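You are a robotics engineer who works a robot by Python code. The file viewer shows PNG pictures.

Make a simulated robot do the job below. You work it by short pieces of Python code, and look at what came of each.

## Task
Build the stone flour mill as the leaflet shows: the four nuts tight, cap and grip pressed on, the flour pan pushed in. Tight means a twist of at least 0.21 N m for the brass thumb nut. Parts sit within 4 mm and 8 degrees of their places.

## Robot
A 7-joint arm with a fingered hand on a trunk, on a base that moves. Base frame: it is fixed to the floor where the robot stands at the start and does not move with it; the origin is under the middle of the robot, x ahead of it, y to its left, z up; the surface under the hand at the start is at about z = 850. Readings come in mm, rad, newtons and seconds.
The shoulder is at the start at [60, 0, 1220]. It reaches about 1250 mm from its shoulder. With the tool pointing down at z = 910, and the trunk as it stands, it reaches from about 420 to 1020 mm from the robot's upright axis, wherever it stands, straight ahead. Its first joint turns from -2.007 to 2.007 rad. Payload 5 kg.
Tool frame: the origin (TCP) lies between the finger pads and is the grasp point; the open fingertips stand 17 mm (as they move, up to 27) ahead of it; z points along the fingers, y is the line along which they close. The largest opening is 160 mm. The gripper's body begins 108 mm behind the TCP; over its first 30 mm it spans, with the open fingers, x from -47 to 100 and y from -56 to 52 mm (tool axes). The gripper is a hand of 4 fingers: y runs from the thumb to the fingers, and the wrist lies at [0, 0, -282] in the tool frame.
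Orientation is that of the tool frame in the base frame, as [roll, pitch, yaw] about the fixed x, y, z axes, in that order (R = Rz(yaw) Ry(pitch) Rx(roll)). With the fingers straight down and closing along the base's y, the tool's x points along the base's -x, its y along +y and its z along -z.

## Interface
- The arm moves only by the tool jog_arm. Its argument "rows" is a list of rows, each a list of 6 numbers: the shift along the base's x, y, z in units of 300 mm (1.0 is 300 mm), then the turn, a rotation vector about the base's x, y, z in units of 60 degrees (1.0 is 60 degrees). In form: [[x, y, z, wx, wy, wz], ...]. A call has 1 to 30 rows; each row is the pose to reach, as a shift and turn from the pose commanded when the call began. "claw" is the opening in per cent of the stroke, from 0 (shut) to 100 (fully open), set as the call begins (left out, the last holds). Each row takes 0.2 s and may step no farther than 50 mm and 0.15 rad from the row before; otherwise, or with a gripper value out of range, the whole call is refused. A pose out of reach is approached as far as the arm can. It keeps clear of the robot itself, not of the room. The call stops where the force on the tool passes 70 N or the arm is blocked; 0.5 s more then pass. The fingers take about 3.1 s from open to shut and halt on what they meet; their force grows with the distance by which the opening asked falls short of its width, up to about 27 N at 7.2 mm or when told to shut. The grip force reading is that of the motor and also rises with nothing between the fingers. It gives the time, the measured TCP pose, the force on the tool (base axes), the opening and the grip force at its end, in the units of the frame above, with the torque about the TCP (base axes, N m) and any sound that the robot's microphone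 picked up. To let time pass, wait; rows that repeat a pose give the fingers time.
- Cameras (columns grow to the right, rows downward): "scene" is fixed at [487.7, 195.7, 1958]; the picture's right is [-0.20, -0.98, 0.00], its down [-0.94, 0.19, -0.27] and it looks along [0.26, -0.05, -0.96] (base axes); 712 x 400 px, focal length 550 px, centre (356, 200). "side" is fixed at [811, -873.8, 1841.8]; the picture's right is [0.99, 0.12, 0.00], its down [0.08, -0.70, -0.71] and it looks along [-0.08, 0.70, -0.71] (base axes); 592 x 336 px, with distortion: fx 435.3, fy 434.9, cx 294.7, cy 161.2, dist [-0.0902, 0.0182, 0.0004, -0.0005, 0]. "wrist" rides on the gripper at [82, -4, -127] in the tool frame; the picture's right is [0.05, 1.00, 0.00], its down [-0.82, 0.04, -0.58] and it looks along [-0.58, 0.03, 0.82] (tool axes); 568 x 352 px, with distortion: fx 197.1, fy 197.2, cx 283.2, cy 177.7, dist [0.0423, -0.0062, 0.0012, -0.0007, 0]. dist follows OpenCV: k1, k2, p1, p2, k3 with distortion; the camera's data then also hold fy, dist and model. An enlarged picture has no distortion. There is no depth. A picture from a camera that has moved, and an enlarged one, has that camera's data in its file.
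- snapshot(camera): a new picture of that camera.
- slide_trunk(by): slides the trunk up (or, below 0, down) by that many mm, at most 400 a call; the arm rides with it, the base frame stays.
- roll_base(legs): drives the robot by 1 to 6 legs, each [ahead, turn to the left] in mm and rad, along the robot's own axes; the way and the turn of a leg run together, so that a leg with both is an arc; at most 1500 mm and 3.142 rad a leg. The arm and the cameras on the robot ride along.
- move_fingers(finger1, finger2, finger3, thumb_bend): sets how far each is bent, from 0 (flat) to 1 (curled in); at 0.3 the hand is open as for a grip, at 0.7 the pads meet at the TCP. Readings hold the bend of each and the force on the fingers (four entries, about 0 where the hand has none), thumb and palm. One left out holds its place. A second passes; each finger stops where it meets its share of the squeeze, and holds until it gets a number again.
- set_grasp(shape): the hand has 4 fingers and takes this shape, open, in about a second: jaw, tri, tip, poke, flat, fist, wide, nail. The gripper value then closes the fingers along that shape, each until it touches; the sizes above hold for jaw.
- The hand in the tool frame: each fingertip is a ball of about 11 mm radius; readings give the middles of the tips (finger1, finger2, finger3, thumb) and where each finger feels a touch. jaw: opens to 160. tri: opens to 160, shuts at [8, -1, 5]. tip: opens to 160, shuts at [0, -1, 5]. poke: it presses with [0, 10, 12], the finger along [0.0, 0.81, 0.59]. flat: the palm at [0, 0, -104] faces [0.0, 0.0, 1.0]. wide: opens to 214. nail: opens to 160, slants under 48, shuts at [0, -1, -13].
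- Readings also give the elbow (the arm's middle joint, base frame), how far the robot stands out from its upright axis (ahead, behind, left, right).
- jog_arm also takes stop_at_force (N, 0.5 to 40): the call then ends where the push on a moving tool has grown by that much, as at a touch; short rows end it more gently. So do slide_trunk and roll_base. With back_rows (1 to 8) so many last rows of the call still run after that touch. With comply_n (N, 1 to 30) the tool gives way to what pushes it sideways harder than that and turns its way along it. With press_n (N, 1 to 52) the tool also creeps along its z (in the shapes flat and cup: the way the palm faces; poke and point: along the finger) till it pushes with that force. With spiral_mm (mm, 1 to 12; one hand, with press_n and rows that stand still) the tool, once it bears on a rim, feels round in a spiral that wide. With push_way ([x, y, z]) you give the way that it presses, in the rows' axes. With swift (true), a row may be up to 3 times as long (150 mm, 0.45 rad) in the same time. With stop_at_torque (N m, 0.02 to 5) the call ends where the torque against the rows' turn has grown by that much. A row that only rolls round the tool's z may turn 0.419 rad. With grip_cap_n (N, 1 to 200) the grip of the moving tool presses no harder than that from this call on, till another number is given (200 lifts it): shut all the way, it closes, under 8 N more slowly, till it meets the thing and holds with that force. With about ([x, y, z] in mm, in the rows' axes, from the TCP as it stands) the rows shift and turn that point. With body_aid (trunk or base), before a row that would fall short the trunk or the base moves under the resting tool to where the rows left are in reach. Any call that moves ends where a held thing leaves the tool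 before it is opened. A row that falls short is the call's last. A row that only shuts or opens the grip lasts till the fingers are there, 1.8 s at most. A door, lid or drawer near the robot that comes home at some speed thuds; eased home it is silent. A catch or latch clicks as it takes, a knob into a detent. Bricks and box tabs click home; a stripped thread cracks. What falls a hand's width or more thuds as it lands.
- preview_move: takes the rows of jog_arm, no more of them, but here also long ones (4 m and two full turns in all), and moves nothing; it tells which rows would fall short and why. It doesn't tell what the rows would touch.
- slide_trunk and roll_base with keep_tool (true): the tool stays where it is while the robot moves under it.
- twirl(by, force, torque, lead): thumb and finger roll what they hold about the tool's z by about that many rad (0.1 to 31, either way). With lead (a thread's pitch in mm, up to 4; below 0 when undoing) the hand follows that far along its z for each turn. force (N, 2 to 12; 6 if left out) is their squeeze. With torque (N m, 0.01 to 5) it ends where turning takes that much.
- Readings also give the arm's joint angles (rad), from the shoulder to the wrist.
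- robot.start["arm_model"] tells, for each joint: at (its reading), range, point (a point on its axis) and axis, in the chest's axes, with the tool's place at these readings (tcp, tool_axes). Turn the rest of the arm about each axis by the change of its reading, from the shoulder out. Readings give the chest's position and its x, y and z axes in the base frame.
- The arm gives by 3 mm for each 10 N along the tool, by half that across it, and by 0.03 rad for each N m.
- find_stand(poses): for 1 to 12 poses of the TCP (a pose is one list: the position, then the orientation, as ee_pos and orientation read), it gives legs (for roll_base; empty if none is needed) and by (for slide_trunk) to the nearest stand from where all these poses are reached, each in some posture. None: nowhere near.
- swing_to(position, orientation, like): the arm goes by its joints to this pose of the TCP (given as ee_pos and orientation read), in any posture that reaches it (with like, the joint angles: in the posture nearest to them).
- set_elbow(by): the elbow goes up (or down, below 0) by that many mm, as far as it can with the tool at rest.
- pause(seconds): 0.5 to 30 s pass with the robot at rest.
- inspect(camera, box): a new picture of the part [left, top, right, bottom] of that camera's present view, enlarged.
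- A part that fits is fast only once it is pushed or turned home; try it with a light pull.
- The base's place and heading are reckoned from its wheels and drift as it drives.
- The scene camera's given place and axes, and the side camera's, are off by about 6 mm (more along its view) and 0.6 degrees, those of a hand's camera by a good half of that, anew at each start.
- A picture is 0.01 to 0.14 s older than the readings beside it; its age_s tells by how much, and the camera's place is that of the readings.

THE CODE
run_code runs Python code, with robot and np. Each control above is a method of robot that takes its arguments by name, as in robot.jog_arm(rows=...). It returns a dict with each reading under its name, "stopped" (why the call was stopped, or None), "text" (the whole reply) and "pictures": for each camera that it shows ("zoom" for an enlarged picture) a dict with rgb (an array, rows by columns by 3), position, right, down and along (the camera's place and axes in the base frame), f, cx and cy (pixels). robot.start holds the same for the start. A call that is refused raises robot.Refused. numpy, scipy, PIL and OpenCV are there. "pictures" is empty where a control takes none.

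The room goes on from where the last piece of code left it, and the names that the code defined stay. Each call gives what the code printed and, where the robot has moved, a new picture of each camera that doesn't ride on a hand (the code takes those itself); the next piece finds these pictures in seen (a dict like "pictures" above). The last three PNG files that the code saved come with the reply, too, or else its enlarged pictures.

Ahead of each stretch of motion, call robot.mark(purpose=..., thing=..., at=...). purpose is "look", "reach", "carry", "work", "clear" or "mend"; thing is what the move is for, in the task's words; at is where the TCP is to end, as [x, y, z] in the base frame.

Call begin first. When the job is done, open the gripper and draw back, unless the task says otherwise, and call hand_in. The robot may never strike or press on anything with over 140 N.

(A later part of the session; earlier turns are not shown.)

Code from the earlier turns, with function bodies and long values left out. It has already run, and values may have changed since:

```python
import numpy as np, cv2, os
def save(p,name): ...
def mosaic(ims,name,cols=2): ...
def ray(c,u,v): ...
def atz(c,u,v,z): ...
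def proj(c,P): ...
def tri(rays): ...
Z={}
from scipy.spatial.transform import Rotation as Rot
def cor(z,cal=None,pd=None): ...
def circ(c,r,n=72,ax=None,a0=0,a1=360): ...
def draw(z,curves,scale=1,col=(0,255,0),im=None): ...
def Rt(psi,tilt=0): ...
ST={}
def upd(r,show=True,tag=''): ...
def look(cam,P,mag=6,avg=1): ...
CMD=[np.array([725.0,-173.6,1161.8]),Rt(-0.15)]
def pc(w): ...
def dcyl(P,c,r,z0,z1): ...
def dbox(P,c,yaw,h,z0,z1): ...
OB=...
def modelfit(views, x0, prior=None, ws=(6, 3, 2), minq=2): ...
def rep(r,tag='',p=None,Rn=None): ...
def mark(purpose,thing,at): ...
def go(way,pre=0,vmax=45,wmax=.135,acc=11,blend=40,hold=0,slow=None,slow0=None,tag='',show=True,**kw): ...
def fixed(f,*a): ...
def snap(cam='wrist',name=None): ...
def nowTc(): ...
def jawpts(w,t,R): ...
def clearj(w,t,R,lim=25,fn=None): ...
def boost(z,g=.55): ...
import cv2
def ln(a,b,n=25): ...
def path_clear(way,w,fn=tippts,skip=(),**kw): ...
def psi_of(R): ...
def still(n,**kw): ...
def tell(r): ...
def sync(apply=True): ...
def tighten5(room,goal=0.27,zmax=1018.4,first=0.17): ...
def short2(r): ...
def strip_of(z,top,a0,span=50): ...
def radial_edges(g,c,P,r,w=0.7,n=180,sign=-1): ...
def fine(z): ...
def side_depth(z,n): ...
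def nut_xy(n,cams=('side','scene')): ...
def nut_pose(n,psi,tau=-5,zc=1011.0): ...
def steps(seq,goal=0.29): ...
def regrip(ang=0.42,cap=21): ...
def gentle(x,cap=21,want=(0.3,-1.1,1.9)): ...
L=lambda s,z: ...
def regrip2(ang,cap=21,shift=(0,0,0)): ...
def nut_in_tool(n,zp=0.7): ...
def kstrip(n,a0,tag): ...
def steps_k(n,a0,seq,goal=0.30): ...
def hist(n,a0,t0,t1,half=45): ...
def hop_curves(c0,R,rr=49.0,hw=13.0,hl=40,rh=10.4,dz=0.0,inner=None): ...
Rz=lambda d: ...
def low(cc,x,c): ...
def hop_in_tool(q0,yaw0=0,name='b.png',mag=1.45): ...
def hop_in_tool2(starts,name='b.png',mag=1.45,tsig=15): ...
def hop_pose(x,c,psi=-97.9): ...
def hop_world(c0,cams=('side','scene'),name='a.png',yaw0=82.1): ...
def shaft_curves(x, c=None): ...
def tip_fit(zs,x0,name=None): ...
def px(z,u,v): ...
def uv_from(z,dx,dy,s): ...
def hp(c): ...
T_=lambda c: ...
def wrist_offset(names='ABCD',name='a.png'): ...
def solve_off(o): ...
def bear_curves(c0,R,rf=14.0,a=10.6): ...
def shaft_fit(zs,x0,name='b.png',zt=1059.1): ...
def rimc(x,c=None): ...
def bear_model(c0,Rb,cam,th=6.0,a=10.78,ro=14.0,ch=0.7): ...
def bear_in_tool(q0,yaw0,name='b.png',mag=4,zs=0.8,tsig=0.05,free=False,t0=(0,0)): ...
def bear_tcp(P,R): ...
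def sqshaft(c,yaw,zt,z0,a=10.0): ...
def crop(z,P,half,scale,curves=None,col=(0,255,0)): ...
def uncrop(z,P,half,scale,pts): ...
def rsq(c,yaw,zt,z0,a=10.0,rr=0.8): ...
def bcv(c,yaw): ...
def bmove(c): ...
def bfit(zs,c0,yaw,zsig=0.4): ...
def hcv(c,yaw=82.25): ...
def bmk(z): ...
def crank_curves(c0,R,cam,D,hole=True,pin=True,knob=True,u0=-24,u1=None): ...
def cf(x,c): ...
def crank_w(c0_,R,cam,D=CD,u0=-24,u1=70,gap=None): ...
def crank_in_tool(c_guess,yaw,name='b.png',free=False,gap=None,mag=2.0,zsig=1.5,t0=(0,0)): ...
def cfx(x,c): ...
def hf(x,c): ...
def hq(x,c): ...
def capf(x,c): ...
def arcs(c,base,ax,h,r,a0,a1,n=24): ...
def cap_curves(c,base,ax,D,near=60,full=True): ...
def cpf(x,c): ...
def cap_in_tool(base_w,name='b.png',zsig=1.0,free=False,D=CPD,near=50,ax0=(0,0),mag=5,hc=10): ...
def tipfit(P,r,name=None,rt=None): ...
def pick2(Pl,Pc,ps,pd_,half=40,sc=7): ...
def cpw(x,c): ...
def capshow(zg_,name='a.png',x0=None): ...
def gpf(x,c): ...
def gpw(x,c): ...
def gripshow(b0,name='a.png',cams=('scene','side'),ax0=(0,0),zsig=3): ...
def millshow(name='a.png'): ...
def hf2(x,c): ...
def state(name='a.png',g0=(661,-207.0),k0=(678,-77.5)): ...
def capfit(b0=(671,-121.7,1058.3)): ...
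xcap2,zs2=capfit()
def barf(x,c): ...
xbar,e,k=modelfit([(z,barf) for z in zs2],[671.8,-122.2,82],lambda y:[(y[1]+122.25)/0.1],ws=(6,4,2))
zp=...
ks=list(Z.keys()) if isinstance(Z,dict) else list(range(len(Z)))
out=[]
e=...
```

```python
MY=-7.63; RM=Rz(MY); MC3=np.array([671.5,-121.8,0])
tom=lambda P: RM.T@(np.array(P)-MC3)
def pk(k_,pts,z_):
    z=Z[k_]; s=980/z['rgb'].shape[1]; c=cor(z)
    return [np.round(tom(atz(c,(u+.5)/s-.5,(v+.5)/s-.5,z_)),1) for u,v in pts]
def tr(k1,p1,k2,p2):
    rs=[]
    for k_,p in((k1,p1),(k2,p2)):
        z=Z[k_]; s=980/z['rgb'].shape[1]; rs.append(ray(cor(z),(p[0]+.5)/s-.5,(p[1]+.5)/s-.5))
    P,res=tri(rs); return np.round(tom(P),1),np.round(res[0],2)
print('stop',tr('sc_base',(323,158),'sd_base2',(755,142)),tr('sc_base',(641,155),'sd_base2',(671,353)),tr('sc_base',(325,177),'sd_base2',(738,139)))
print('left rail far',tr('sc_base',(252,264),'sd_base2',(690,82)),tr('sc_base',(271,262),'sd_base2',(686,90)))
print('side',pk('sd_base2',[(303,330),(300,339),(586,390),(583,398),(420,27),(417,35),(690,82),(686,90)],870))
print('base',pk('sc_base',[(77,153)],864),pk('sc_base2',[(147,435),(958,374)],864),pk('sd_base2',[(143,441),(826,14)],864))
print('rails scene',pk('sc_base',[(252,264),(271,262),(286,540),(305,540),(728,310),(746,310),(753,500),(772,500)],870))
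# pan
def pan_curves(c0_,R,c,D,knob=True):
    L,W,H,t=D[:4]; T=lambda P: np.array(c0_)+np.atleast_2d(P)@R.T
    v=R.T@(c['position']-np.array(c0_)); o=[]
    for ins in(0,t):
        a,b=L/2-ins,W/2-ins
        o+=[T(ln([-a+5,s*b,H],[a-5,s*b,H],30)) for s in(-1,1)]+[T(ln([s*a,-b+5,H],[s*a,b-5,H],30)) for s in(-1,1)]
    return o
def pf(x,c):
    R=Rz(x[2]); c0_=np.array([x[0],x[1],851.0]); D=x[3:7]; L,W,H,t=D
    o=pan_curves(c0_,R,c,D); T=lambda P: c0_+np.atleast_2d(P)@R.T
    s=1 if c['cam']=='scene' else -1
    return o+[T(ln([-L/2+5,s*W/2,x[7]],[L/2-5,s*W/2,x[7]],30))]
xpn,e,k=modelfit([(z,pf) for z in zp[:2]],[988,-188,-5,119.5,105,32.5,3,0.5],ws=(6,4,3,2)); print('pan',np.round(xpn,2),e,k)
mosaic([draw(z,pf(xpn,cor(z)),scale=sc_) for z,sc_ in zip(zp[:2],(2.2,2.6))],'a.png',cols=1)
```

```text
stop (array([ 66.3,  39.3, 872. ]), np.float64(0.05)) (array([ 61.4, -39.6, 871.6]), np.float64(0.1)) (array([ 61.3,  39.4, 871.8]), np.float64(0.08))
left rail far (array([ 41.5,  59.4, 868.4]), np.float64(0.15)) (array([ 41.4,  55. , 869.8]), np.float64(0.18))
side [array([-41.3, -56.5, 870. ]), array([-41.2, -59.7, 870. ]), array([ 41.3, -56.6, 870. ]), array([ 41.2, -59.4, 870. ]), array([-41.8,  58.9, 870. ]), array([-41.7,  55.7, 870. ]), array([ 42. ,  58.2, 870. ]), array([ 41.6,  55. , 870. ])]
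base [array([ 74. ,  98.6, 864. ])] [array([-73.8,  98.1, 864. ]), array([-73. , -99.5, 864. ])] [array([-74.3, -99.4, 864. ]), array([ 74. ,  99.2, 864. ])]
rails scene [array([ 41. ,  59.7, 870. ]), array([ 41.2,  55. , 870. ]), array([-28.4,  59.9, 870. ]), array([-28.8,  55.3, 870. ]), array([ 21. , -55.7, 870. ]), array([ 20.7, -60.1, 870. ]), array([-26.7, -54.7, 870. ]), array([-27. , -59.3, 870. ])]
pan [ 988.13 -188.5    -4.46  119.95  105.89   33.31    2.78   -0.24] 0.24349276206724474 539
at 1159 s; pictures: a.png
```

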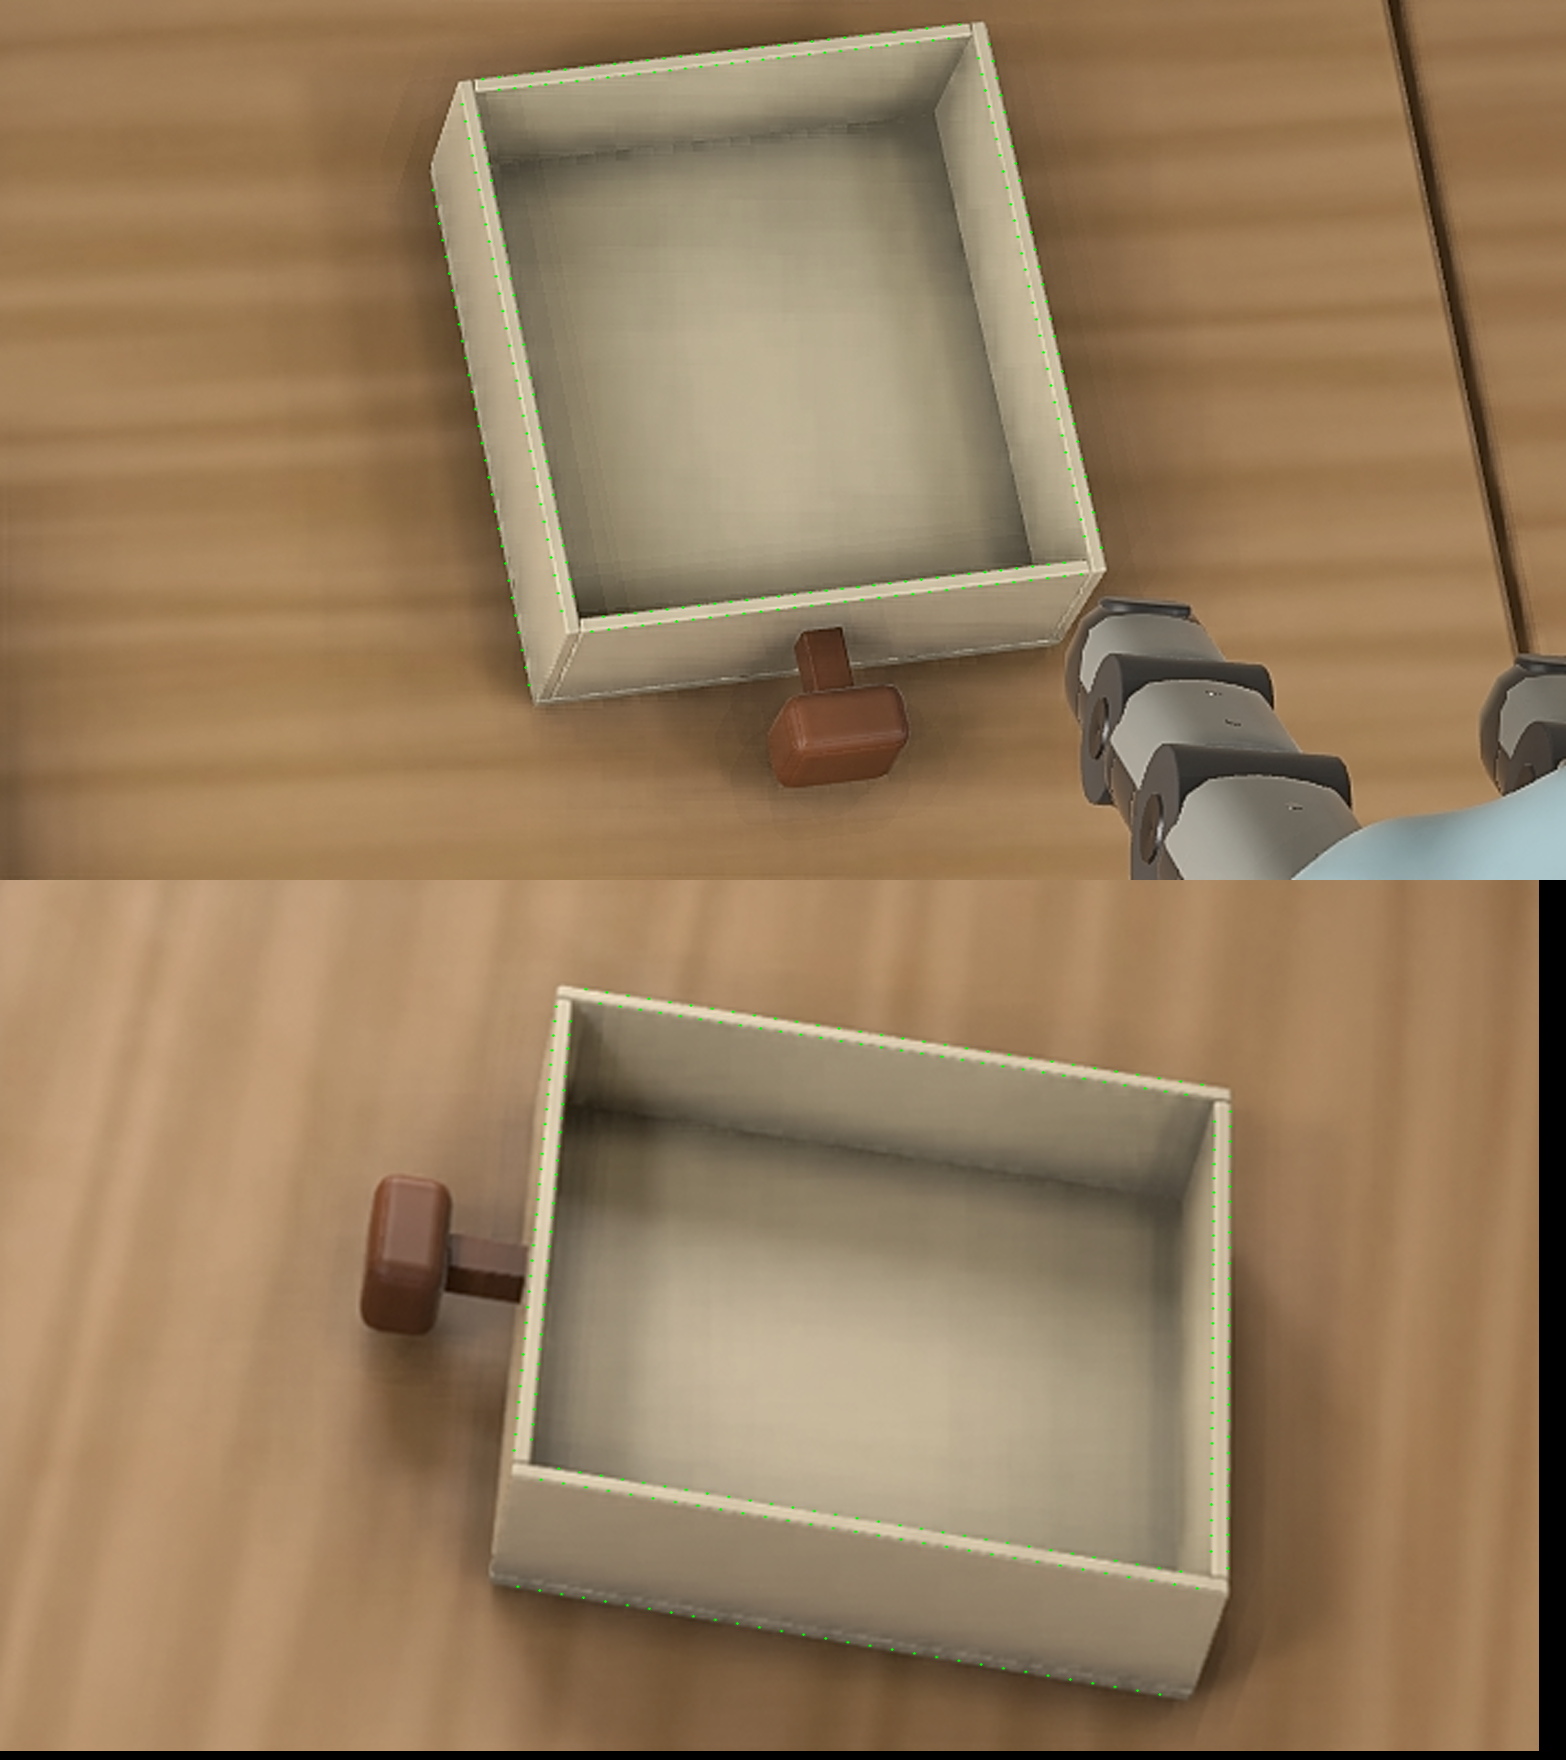

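```python
PD_=xpn[3:7].copy(); PC0=np.array([xpn[0],xpn[1],851.0]); PR=Rz(xpn[2])
def trp(ps,pd_):
    rs=[ray(cor(zp[0]),(ps[0]+.5)/2.2-.5,(ps[1]+.5)/2.2-.5),ray(cor(zp[1]),(pd_[0]+.5)/2.6-.5,(pd_[1]-880+.5)/2.6-.5)]
    P,res=tri(rs); return np.round(PR.T@(P-PC0),1),round(float(res[0]),2)
print('head top centre',trp((850,710),(408,1222)),'stem at wall',trp((805,633),(527,1246)),trp((842,629),(523,1272)))
def boxc(c0_,R,x0,x1,hy,z0,z1):
    C=np.array([[x,y,z] for x in(x0,x1) for y in(-hy,hy) for z in(z0,z1)]); o=[]
    for i in range(8):
        for j in range(i+1,8):
            if np.sum(C[i]!=C[j])==1: o.append(ln(c0_+R@C[i],c0_+R@C[j],14))
    return o
cv=boxc(PC0,PR,-90,-76,12,5,29)+boxc(PC0,PR,-76,-60,4.5,12.5,21.5)
zsp=boost(look('side',[640,-190,885],6,avg=4),0.7); zsp2=boost(look('scene',[627,-37,885],6,avg=4),0.7)
sp=[circ(MC3+RM@[sx*55,sy*78,z_],12.0) for sx in(-1,1) for sy in(-1,1) for z_ in(864.5,)]
pl_=boxc(MC3,RM,-70,70,95,916,926)+boxc(MC3,RM,-74,74,99,851,864)
mosaic([crop(zp[0],PC0+PR@[-78,0,17],60,7,cv),crop(zp[1],PC0+PR@[-78,0,17],60,7,cv),crop(zsp,[640,-200,890],168,2.5,sp+pl_),crop(zsp2,[627,-45,885],168,2.5,sp+pl_)],'a.png')
def mpose(xm,ym,z_,tilt): 
    return MC3+RM@[xm,ym,z_], Rt(MY,tilt)
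for tl in (12,-12): print(tl,np.round(Rt(MY,tl)[:,2],3))
```

```text
head top centre (array([-81. ,  -0.2,  28. ]), 0.78) stem at wall (array([-60.2,   3.3,  21.1]), 0.0) (array([-60.8,  -3.5,  22.6]), 0.18)
12 [-0.21  0.03 -0.98]
-12 [ 0.21 -0.03 -0.98]
at 1159 s; pictures: a.png
```

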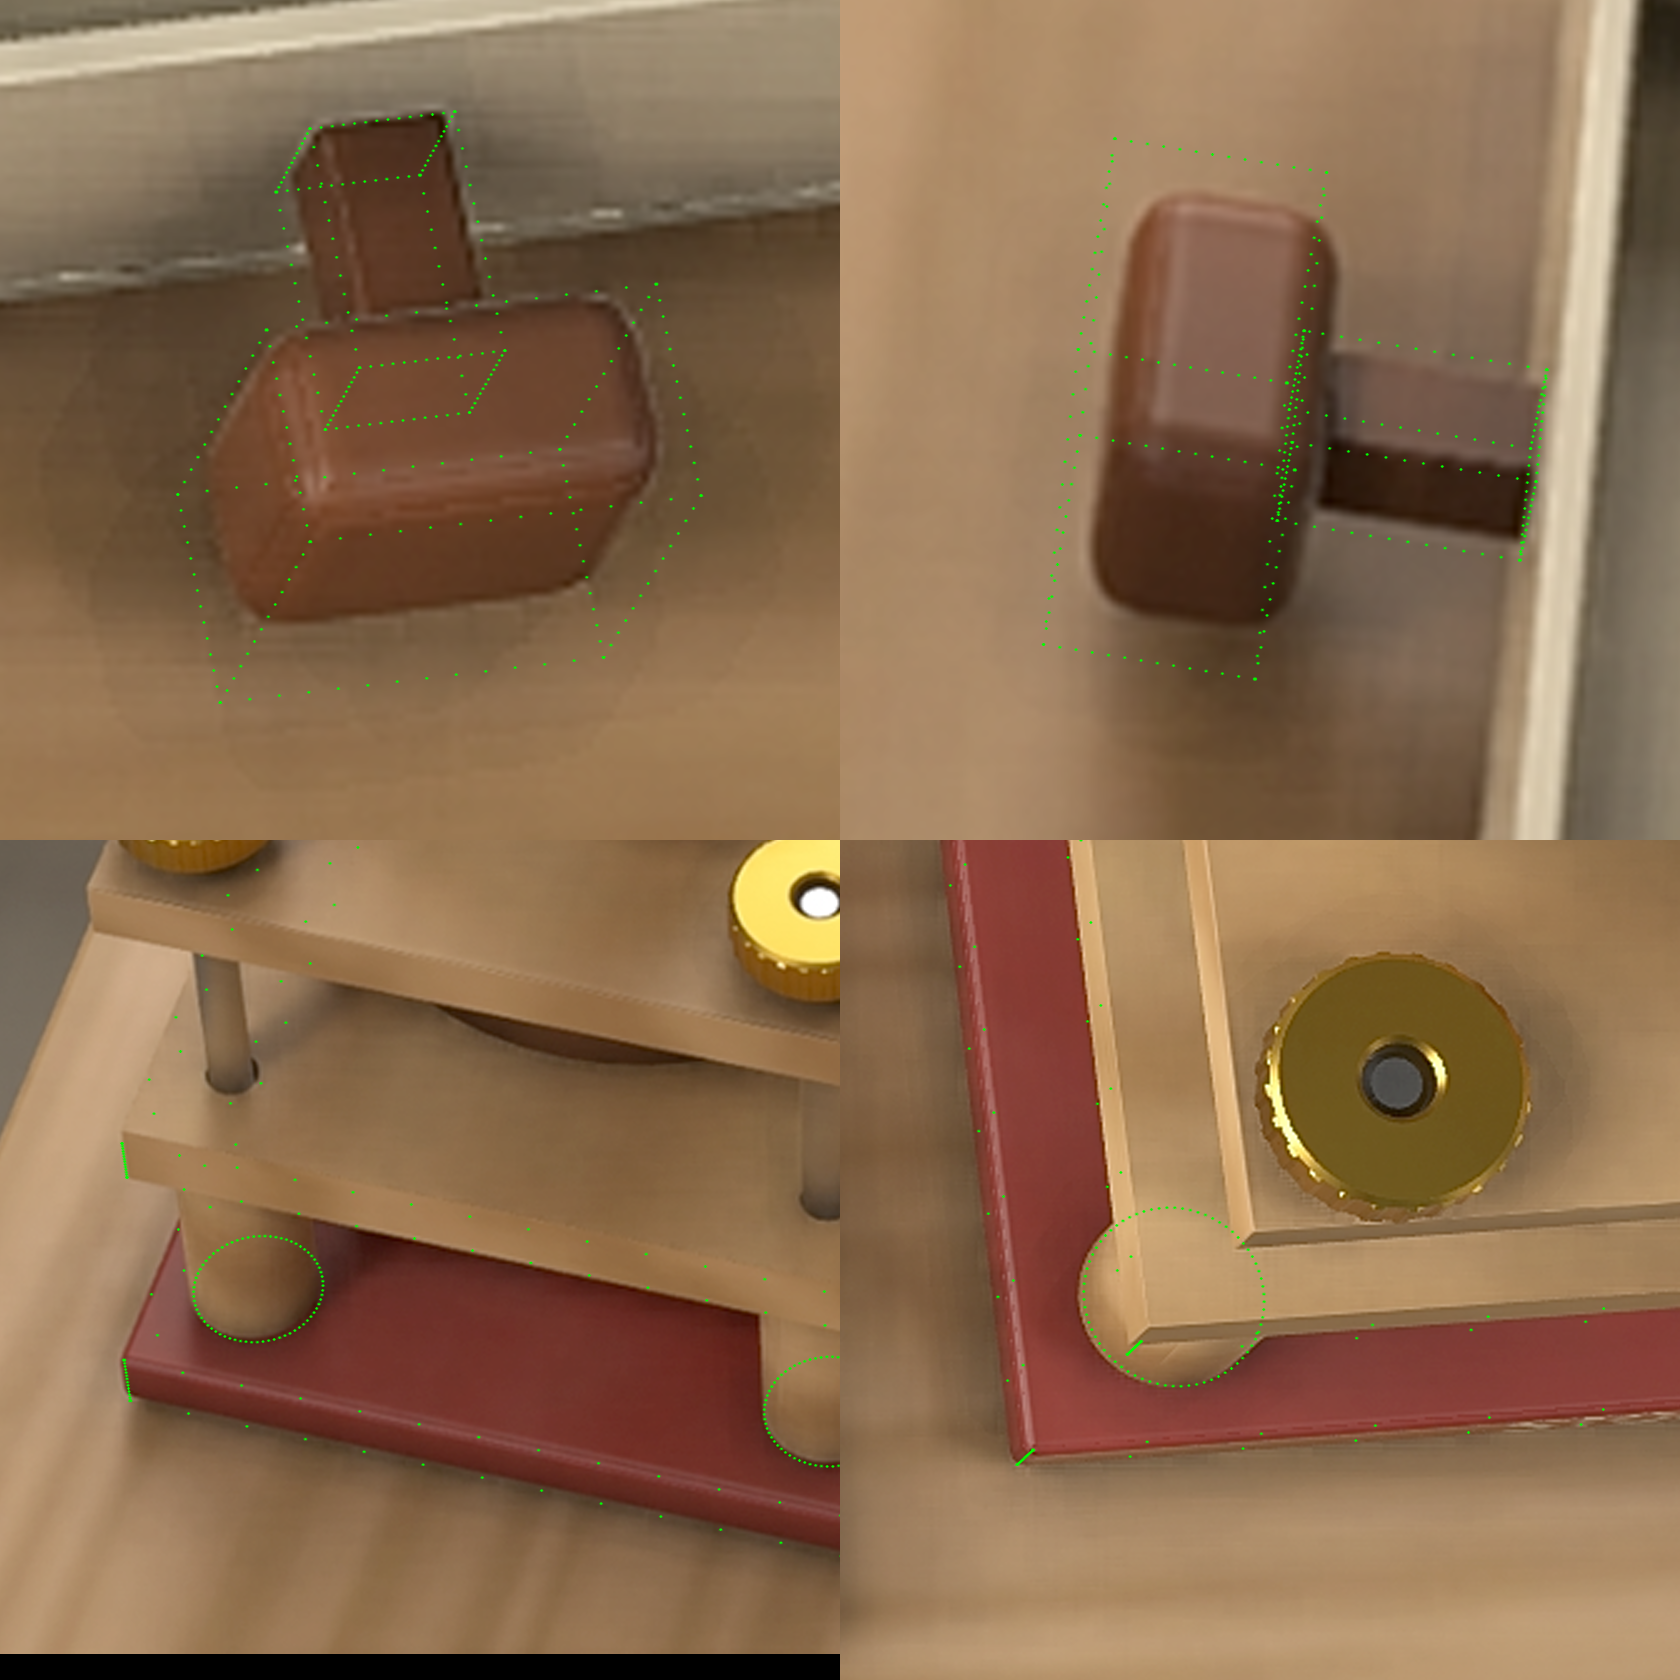

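```python
OB.pop('mill',None)
mc2=MC3[:2].copy()
OB['base']=fixed(dbox,mc2,MY,(74,99),851,864)
OB['lower']=fixed(dbox,mc2,MY,(69.7,95),917,929)
OB['upper']=fixed(dbox,mc2,MY,(69.7,95),988,998.5)
OB['stone']=fixed(dcyl,mc2,62,929,988)
for nm,sx,sy in(('A',-1,1),('B',1,1),('C',1,-1),('D',-1,-1)): OB['sp'+nm]=fixed(dcyl,(MC3+RM@[sx*55,sy*78,0])[:2],12.6,864,917)
OB['gripOn']=fixed(dcyl,np.array([659.5,-206.4]),14.2,1056,1103.5); OB['capOn']=fixed(dcyl,np.array([671.2,-121.8]),13.2,1058,1076)
H_=jawpts(103,np.zeros(3),np.eye(3)); print(type(H_),[np.shape(h) for h in H_] if isinstance(H_,(list,tuple)) else H_.shape)
print(np.round(H_,1) if not isinstance(H_,(list,tuple)) else [np.round(h,1) for h in H_])
TL=-12
def rpy(R): return Rot.from_matrix(R).as_euler('xyz').tolist()
Rp1=Rt(xpn[2],TL); Rm1=Rt(MY,TL)
def tcp_pan(c0_,yaw,R,d=8.5,h=21.5): return np.array(c0_)+Rz(yaw)@[-60+d,0,h]-R@[0,-0.4,6.2]
P1=tcp_pan(PC0,xpn[2],Rp1)
P2=tcp_pan(MC3+RM@[-143,0,867],MY,Rm1); P3=tcp_pan(MC3+RM@[-58,0,864],MY,Rm1)
P4=MC3+RM@[-195,-66,881]; P5=MC3+RM@[-126,-66,881]
print(np.round([P1,P2,P3,P4,P5],1))
print('P3',clearj(103,P3,Rm1,20,jawpts),clearj(114,P3,Rm1,20,jawpts)); print('P5',clearj(114,P5,Rm1,20,jawpts))
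poses=[[*P1,*rpy(Rp1)]]+[[*p,*rpy(Rm1)] for p in(P2,P3,P4,P5)]
fs=robot.find_stand(poses=[[float(a) for a in p] for p in poses]); print(fs['text'])
def rowto(p,R): return np.r_[(p-CMD[0])/300,Rot.from_matrix(R@CMD[1].T).as_rotvec()/np.radians(60)].tolist()
pv=robot.preview_move(rows=[rowto(P1+[0,0,150],Rp1),rowto(P1,Rp1),rowto(np.array([700,-370,940]),Rm1),rowto(np.array([480,-330,930]),Rm1),rowto(P2,Rm1),rowto(P3,Rm1),rowto(P4,Rm1),rowto(P5,Rm1)]); print(pv['text'])
```

```text
<class 'numpy.ndarray'> (120, 5)
[[   0.   -36.  -108.    13.     0. ]
 [   0.   -40.5 -100.9   13.     0. ]
 [   0.   -45.   -93.7   13.     0. ]
 [   0.   -49.5  -86.6   13.     0. ]
 [   0.   -54.   -79.4   13.     0. ]
 [   0.   -58.5  -72.3   13.     0. ]
 [   0.   -63.   -65.1   13.     0. ]
 [   0.   -67.5  -58.    13.     0. ]
 [   0.   -67.5  -58.    13.     0. ]
 [   0.   -67.2  -52.6   13.     0. ]
 [   0.   -66.9  -47.3   13.     0. ]
 [   0.   -66.6  -41.9   13.     0. ]
 [   0.   -66.4  -36.6   13.     0. ]
 [   0.   -66.1  -31.2   13.     0. ]
 [   0.   -65.8  -25.9   13.     0. ]
 [   0.   -65.5  -20.5   13.     0. ]
 [   0.   -65.5  -20.5   13.     0. ]
 [   0.   -65.3  -17.    13.     0. ]
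 [   0.   -65.2  -13.5   13.     0. ]
 [   0.   -65.   -10.1   13.     0. ]
 [   0.   -64.8   -6.6   13.     0. ]
 [   0.   -64.7   -3.1   13.     0. ]
 [   0.   -64.5    0.4   13.     0. ]
 [   0.   -64.4    3.9   13.     0. ]
 [   0.    38.  -110.    11.5    1. ]
 [   0.    42.1 -102.4   11.5    1. ]
 [   0.    46.3  -94.9   11.5    1. ]
 [   0.    50.4  -87.3   11.5    1. ]
 [   0.    54.6  -79.7   11.5    1. ]
 [   0.    58.7  -72.1   11.5    1. ]
 [   0.    62.9  -64.6   11.5    1. ]
 [   0.    67.   -57.    11.5    1. ]
 [   0.    67.   -57.    11.5    1. ]
 [   0.    67.3  -51.6   11.5    1. ]
 [   0.    67.6  -46.3   11.5    1. ]
 [   0.    67.9  -40.9   11.5    1. ]
 [   0.    68.1  -35.6   11.5    1. ]
 [   0.    68.4  -30.2   11.5    1. ]
 [   0.    68.7  -24.9   11.5    1. ]
 [   0.    69.   -19.5   11.5    1. ]
 [   0.    69.   -19.5   11.5    1. ]
 [   0.    67.9  -15.8   11.5    1. ]
 [   0.    66.9  -12.    11.5    1. ]
 [   0.    65.8   -8.3   11.5    1. ]
 [   0.    64.7   -4.6   11.5    1. ]
 [   0.    63.7   -0.8   11.5    1. ]
 [   0.    62.6    2.9   11.5    1. ]
 [   0.    61.6    6.6   11.5    1. ]
 [  30.    38.  -110.    11.5    2. ]
 [  30.    42.1 -102.4   11.5    2. ]
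 [  30.    46.3  -94.9   11.5    2. ]
 [  30.    50.4  -87.3   11.5    2. ]
 [  30.    54.6  -79.7   11.5    2. ]
 [  30.    58.7  -72.1   11.5    2. ]
 [  30.    62.9  -64.6   11.5    2. ]
 [  30.    67.   -57.    11.5    2. ]
 [  30.    67.   -57.    11.5    2. ]
 [  30.    67.3  -51.6   11.5    2. ]
 [  30.    67.6  -46.3   11.5    2. ]
 [  30.    67.9  -40.9   11.5    2. ]
 [  30.    68.1  -35.6   11.5    2. ]
 [  30.    68.4  -30.2   11.5    2. ]
 [  30.    68.7  -24.9   11.5    2. ]
 [  30.    69.   -19.5   11.5    2. ]
 [  30.    69.   -19.5   11.5    2. ]
 [  30.    67.9  -15.8   11.5    2. ]
 [  30.    66.9  -12.    11.5    2. ]
 [  30.    65.8   -8.3   11.5    2. ]
 [  30.    64.7   -4.6   11.5    2. ]
 [  30.    63.7   -0.8   11.5    2. ]
 [  30.    62.6    2.9   11.5    2. ]
 [  30.    61.6    6.6   11.5    2. ]
 [ -30.    38.  -110.    11.5    3. ]
 [ -30.    42.1 -102.4   11.5    3. ]
 [ -30.    46.3  -94.9   11.5    3. ]
 [ -30.    50.4  -87.3   11.5    3. ]
 [ -30.    54.6  -79.7   11.5    3. ]
 [ -30.    58.7  -72.1   11.5    3. ]
 [ -30.    62.9  -64.6   11.5    3. ]
 [ -30.    67.   -57.    11.5    3. ]
 [ -30.    67.   -57.    11.5    3. ]
 [ -30.    67.3  -51.6   11.5    3. ]
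 [ -30.    67.6  -46.3   11.5    3. ]
 [ -30.    67.9  -40.9   11.5    3. ]
 [ -30.    68.1  -35.6   11.5    3. ]
 [ -30.    68.4  -30.2   11.5    3. ]
 [ -30.    68.7  -24.9   11.5    3. ]
 [ -30.    69.   -19.5   11.5    3. ]
 [ -30.    69.   -19.5   11.5    3. ]
 [ -30.    67.9  -15.8   11.5    3. ]
 [ -30.    66.9  -12.    11.5    3. ]
 [ -30.    65.8   -8.3   11.5    3. ]
 [ -30.    64.7   -4.6   11.5    3. ]
 [ -30.    63.7   -0.8   11.5    3. ]
 [ -30.    62.6    2.9   11.5    3. ]
 [ -30.    61.6    6.6   11.5    3. ]
 [ -35.   -40.  -122.    18.     4. ]
 [ -35.   -40.  -150.    18.     4. ]
 [ -35.     0.  -122.    18.     4. ]
 [ -35.     0.  -150.    18.     4. ]
 [ -35.    40.  -122.    18.     4. ]
 [ -35.    40.  -150.    18.     4. ]
 [   0.   -40.  -122.    18.     4. ]
 [   0.   -40.  -150.    18.     4. ]
 [   0.     0.  -122.    18.     4. ]
 [   0.     0.  -150.    18.     4. ]
 [   0.    40.  -122.    18.     4. ]
 [   0.    40.  -150.    18.     4. ]
 [  35.   -40.  -122.    18.     4. ]
 [  35.   -40.  -150.    18.     4. ]
 [  35.     0.  -122.    18.     4. ]
 [  35.     0.  -150.    18.     4. ]
 [  35.    40.  -122.    18.     4. ]
 [  35.    40.  -150.    18.     4. ]
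 [  88.    -4.  -136.    18.     5. ]
 [  60.    -4.  -140.    16.     5. ]
 [ -52.     0.  -145.    22.     6. ]
 [   0.     0.  -190.    40.     7. ]
 [   0.     0.  -230.    45.     7. ]
 [   0.     0.  -282.    70.     7. ]]
[[ 935.5 -184.   878.6]
 [ 477.5  -95.4  894.6]
 [ 561.7 -106.7  891.6]
 [ 469.5 -161.3  881. ]
 [ 537.9 -170.5  881. ]]
P3 {'rodA': (13.9, 3), 'hopper': (16.4, 6), 'base': (16.5, 3), 'lower': (4.0, 3), 'upper': (18.8, 3), 'spA': (5.7, 3)} {'rodA': (11.3, 3), 'hopper': (16.4, 6), 'base': (16.4, 3), 'lower': (4.0, 3), 'upper': (18.8, 3), 'spA': (3.0, 3)}
P5 {'nutD': (19.5, 6), 'base': (15.5, 3)}
legs: []
by: 200.0
would fall short: row 5, 6, 7, 8 (row 5: joint 4 at its end (1 is at the shoulder); short by 167.0 mm and 0.0 rad; the last pose is in reach with the trunk moved by 50.0 mm; with body_aid the robot looks for a place from which the rows are in reach)
fingertips at the last pose, as now bent (base frame): [[521.0, -42.0, 887.0], [543.0, -138.0, 873.0], [579.0, -52.0, 897.0], [534.0, -204.0, 875.0]]
at 1159 s; pictures: scene, side
```

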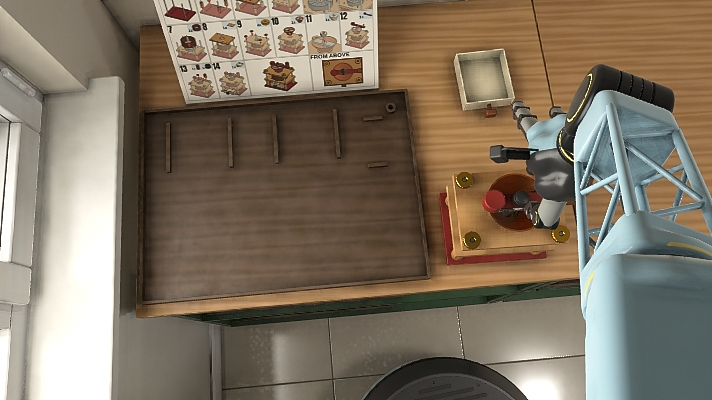

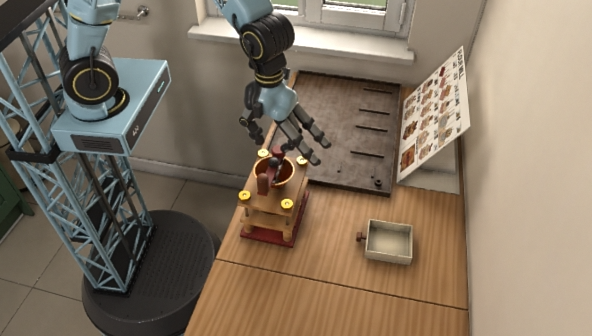

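```python
mark('reach','flour pan',P1)
r=upd(robot.slide_trunk(by=280,keep_tool=True),False); rep(r); print(r['chest position'],r['joint angles'],r['elbow'])
r=upd(robot.set_grasp(shape='jaw'),False); rep(r)
sync(False); print(CMD[0],ST['ee_pos'],psi_of(CMD[1]))
pv=robot.preview_move(rows=[rowto(P1+[0,0,150],Rp1),rowto(P1,Rp1),rowto(np.array([700,-370,940]),Rm1),rowto(np.array([480,-330,930]),Rm1),rowto(P2+[-15,0,10],Rm1),rowto(P3,Rm1),rowto(P4+[-10,0,0],Rm1),rowto(P5,Rm1)]); print(pv['text'])
```

```text
t1164.0 p[671.1, -120.6, 1131.2] psi -106.5 F[0.4, -0.4, -0.4] T[-0.01, -0.03, 0.02] w43.5 g0.0 ff[0.0, 0.0, 0.1, 0.0, 0.1, 0.1] 
[108.7, 0.2, 1501.3] [-0.166, 0.782, -0.468, 2.175, 0.946, 0.4, -0.796] [546.1, 42.5, 1827.1]
 t1164.9 p[671.8, -122.4, 1131.7] psi -106.5 F[-0.2, -0.2, 0.3] T[0.01, 0.0, 0.01] w159.7 g0.0 ff[0.1, 0.0, 0.0, 0.0, 0.0, 0.0] 
sync: p-CMD [ 0.24  0.22 -1.3 ] rot [-0.03 -0.12  0.62]
[ 671.11 -121.79 1133.6 ] [671.8, -122.4, 1131.7] -107.10000000000001
every row is in reach
fingertips at the last pose, as now bent (base frame): [[521.0, -77.0, 867.0], [550.0, -82.0, 872.0], [580.0, -84.0, 878.0], [528.0, -260.0, 875.0]]
at 1165 s; pictures: scene, side
```

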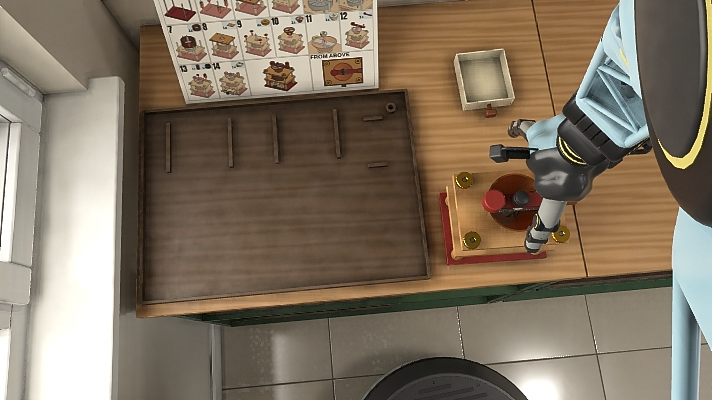

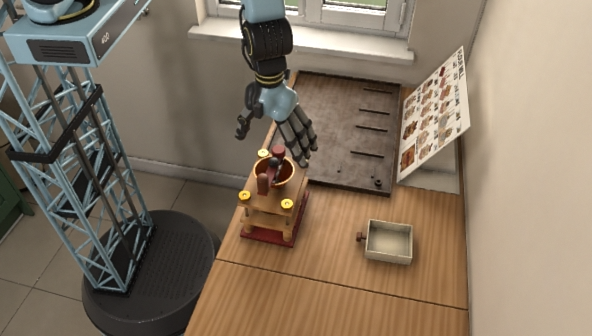

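```python
CMD[0]=CMD[0]+[0.2,0.1,-1.0]
OB['pan']=fixed(dbox,PC0[:2].copy(),xpn[2],(60,53),851,884.5)
way=[(np.array([760.,-135,1152]),Rt(-78,-3)),(np.array([905.,-178,1090]),Rt(-22,-10)),(P1+[0,0,90],Rp1),(P1+[0,0,30],Rp1)]
path_clear(way,128,jawpts,vmax=38,acc=8,blend=60); path_clear(way,160,jawpts,vmax=38,acc=8,blend=60)
r=go(way,vmax=38,acc=8,blend=60,hold=1,claw=pc(128)); tell(ST); print(ST['fingertips'],ST['elbow'],ST['joint angles'],ST['chest position'])
w=snap('wrist'); save(cv2.resize(boost(w,0.8)['rgb'],None,fx=2.5,fy=2.5,interpolation=cv2.INTER_CUBIC),'a.png')
```

```text
20 {'pan': (16.3, 1, [936.0, -184.0, 909.0])}
20 {}
 t1169.1 p[935.4, -183.8, 908.2] psi -4.0 F[0.1, 0.4, -0.2] T[0.01, -0.01, 0.03] w127.8 g0.0 ff[0.0, 0.1, 0.1, 0.0, 0.0, 0.0] err[-0.1  0.2 -0.4] [-0.26 -0.07  0.42] 
1169.1 z 908.2 g 0.0 w 127.8 F [0.1, 0.4, -0.2] [-0.06, 0.06, 0.06] T [0.01, -0.01, 0.03] | f [0.2, 75.5, 6.8] [0.8, 12.7, 5.9] | t [-0.2, -76.6, 4.0] [-1.0, -11.0, 4.4] 0.1 0.0 
[[29.6, 74.1, 6.3], [0.2, 75.5, 6.8], [-29.9, 74.6, 6.0], [-0.2, -76.6, 4.0]] [648.7, -112.7, 1582.9] [0.223, 1.325, -0.031, 1.381, 0.257, 0.236, -1.974] [108.9, -0.5, 1502.0]
at 1169 s; pictures: scene, side, a.png
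```

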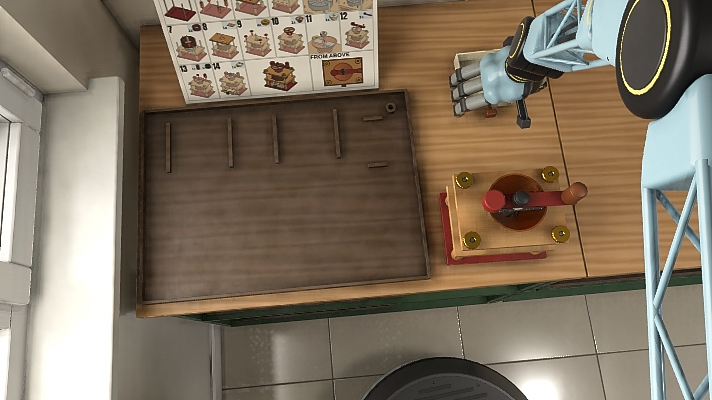

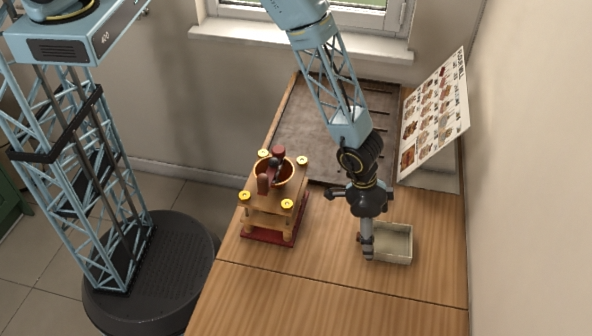

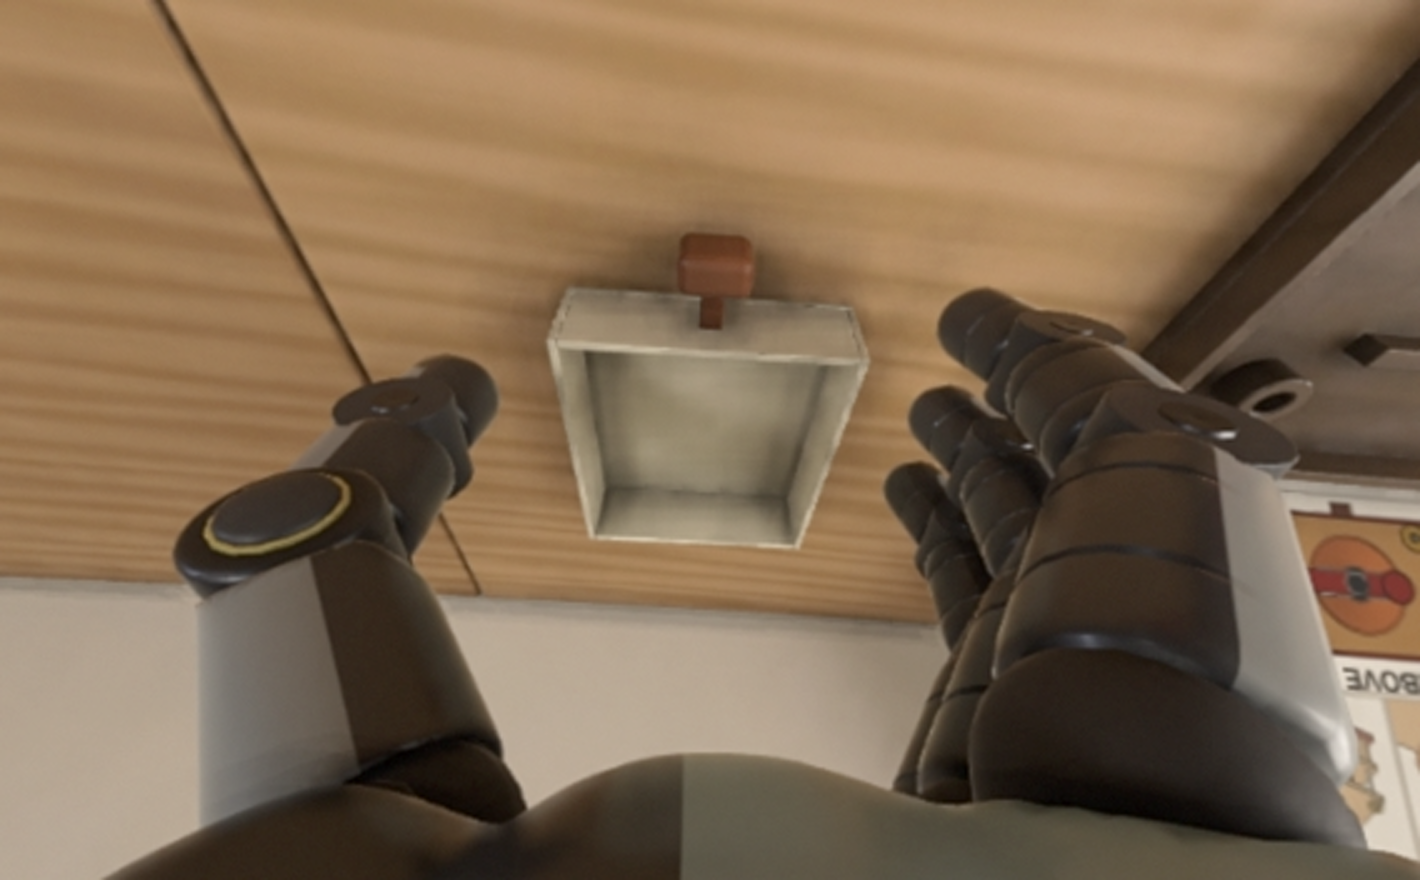

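```python
def panw(x,c):
    R=Rz(x[3])@Rot.from_euler('xy',x[4:6],degrees=True).as_matrix(); c0_=np.array(x[:3]); L,W,H,t=PD_
    T=lambda P: c0_+np.atleast_2d(P)@R.T
    o=[]
    for s in(-1,1):
        o+=[T(ln([-L/2+22,s*W/2,H],[L/2-4,s*W/2,H],30)) if s<0 else T(ln([-L/2+50,s*W/2,H],[L/2-4,s*W/2,H],30))]
    o+=[T(ln([L/2,-W/2+4,H],[L/2,W/2-4,H],30)),T(ln([-L/2+t,-W/2+8,H],[-L/2+t,W/2-8,H],30))]
    o+=[T(ln([-L/2,-W/2+3,0],[-L/2,-22,0],14)),T(ln([-L/2,-W/2,3],[-L/2,-W/2,H-8],10))]
    return o
def pan_in_tool(c_g,yaw,name='b.png',free=False,t0=(0,0),zsig=1.5,fn=panw,mag=2.2):
    t,R=nowTc(); z=boost(look('wrist',np.array(c_g)+Rz(yaw)@[-25,0,20],mag,avg=4),0.8); best=None
    for dx in(-2,0,2):
        x,e,k=modelfit([(z,fn)],[c_g[0]+dx,c_g[1],c_g[2],yaw,*t0],lambda y:np.r_[(y[2]-c_g[2])/zsig,(y[4:6]-np.array(t0))/(3 if free else 0.15)],ws=(7,4,3,2))
        if best is None or k/(e+.3)>best[2]/(best[1]+.3): best=(x,e,k)
    x,e,k=best; Rw=Rz(x[3])@Rot.from_euler('xy',x[4:6],degrees=True).as_matrix()
    print('pan world',np.round(x,2),'e %.2f'%e,k,'| tcp in pan frame',np.round(Rw.T@(t-x[:3]),2),'psi',round(psi_of(R),2),'f2 centre',np.round(Rw.T@(t+R@[0,0,6.2]-x[:3]),2))
    if name: save(draw(z,fn(x,cor(z)),scale=2.4),name)
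    return x,R.T@(x[:3]-t),R.T@Rw
xw,qp,Qp=pan_in_tool(PC0,xpn[2])
```

```text
pan world [ 987.36 -187.34  852.16   -4.39    0.     -0.1 ] e 0.23 147 | tcp in pan frame [-52.36  -0.38  56.58] psi -4.06 f2 centre [-51.07  -0.4   50.51]
at 1169 s; pictures: b.png
```

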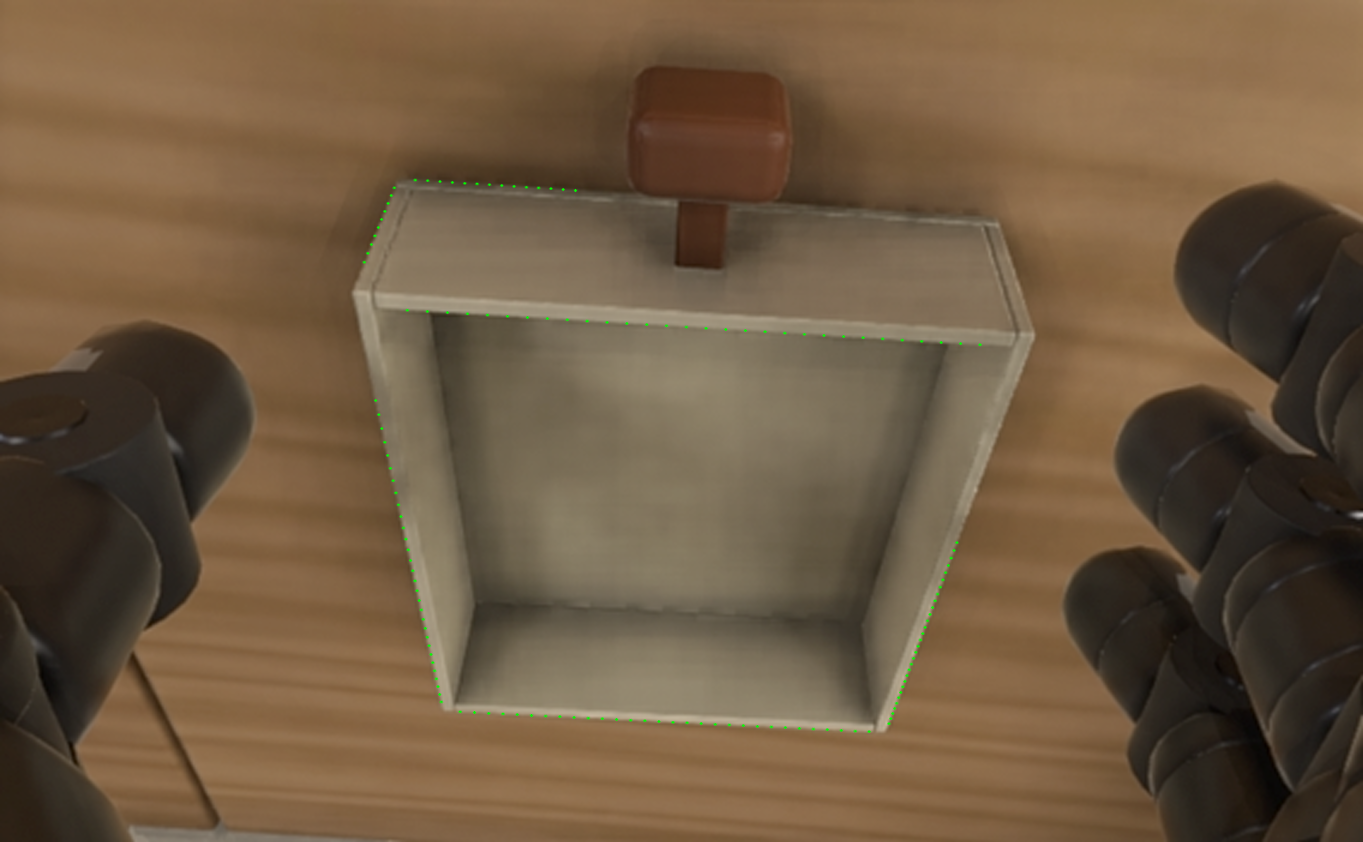

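```python
R1=Rz(-0.35)@CMD[1]
r=go([(CMD[0]+[-0.5,0,-29.3],R1)],vmax=8,acc=3,hold=0,claw=pc(116),stop_at_force=3,show=False); tell(ST)
xw,qp,Qp=pan_in_tool(xw[:3],xw[3],name='a.png')
if not ST['stopped']:
    r=upd(still(14,claw=0,grip_cap_n=15) if False else robot.jog_arm(rows=[[0,0,0,0,0,0]]*14,claw=0,grip_cap_n=15),False); rep(r); print(ST['fingertips'])
    xw,qp,Qp=pan_in_tool(xw[:3],xw[3],free=True)
```

```text
1170.9 z 879.5 g 0.0 w 115.6 F [0.9, -0.8, -1.0] [-0.06, 0.06, 0.06] T [0.01, 0.01, 0.0] | f [0.0, 68.8, 6.0] [0.8, 12.7, 5.9] | t [1.0, -70.7, 4.4] [-1.0, -11.0, 4.4] 0.0 0.0 
pan world [ 986.42 -188.7   851.48   -4.48   -0.03    0.03] e 0.21 145 | tcp in pan frame [-52.46  -0.35  27.43] psi -4.09 f2 centre [-51.16  -0.36  21.37]
 t1174.8 p[935.1, -183.3, 879.8] psi -4.0 F[0.0, 0.53, 0.1] T[0.02, 0.02, -0.01] w85.5 g4.6 ff[0.9, 0.0, 0.2, 0.0, 0.5, 0.0] touch: [[30.8, 9.5, 7.9], -, -, [0.1, -55.1, -0.4]]
[[30.4, 19.1, 6.7], [0.3, 61.7, 5.9], [-30.1, 60.8, 6.5], [-0.1, -67.8, 4.1]]
pan world [ 986.45 -190.41  851.55   -3.88   -0.03    0.05] e 0.06 145 | tcp in pan frame [-52.57   1.93  27.67] psi -4.07 f2 centre [-51.27   1.9   21.61]
at 1175 s; pictures: scene, side, a.png, b.png
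```

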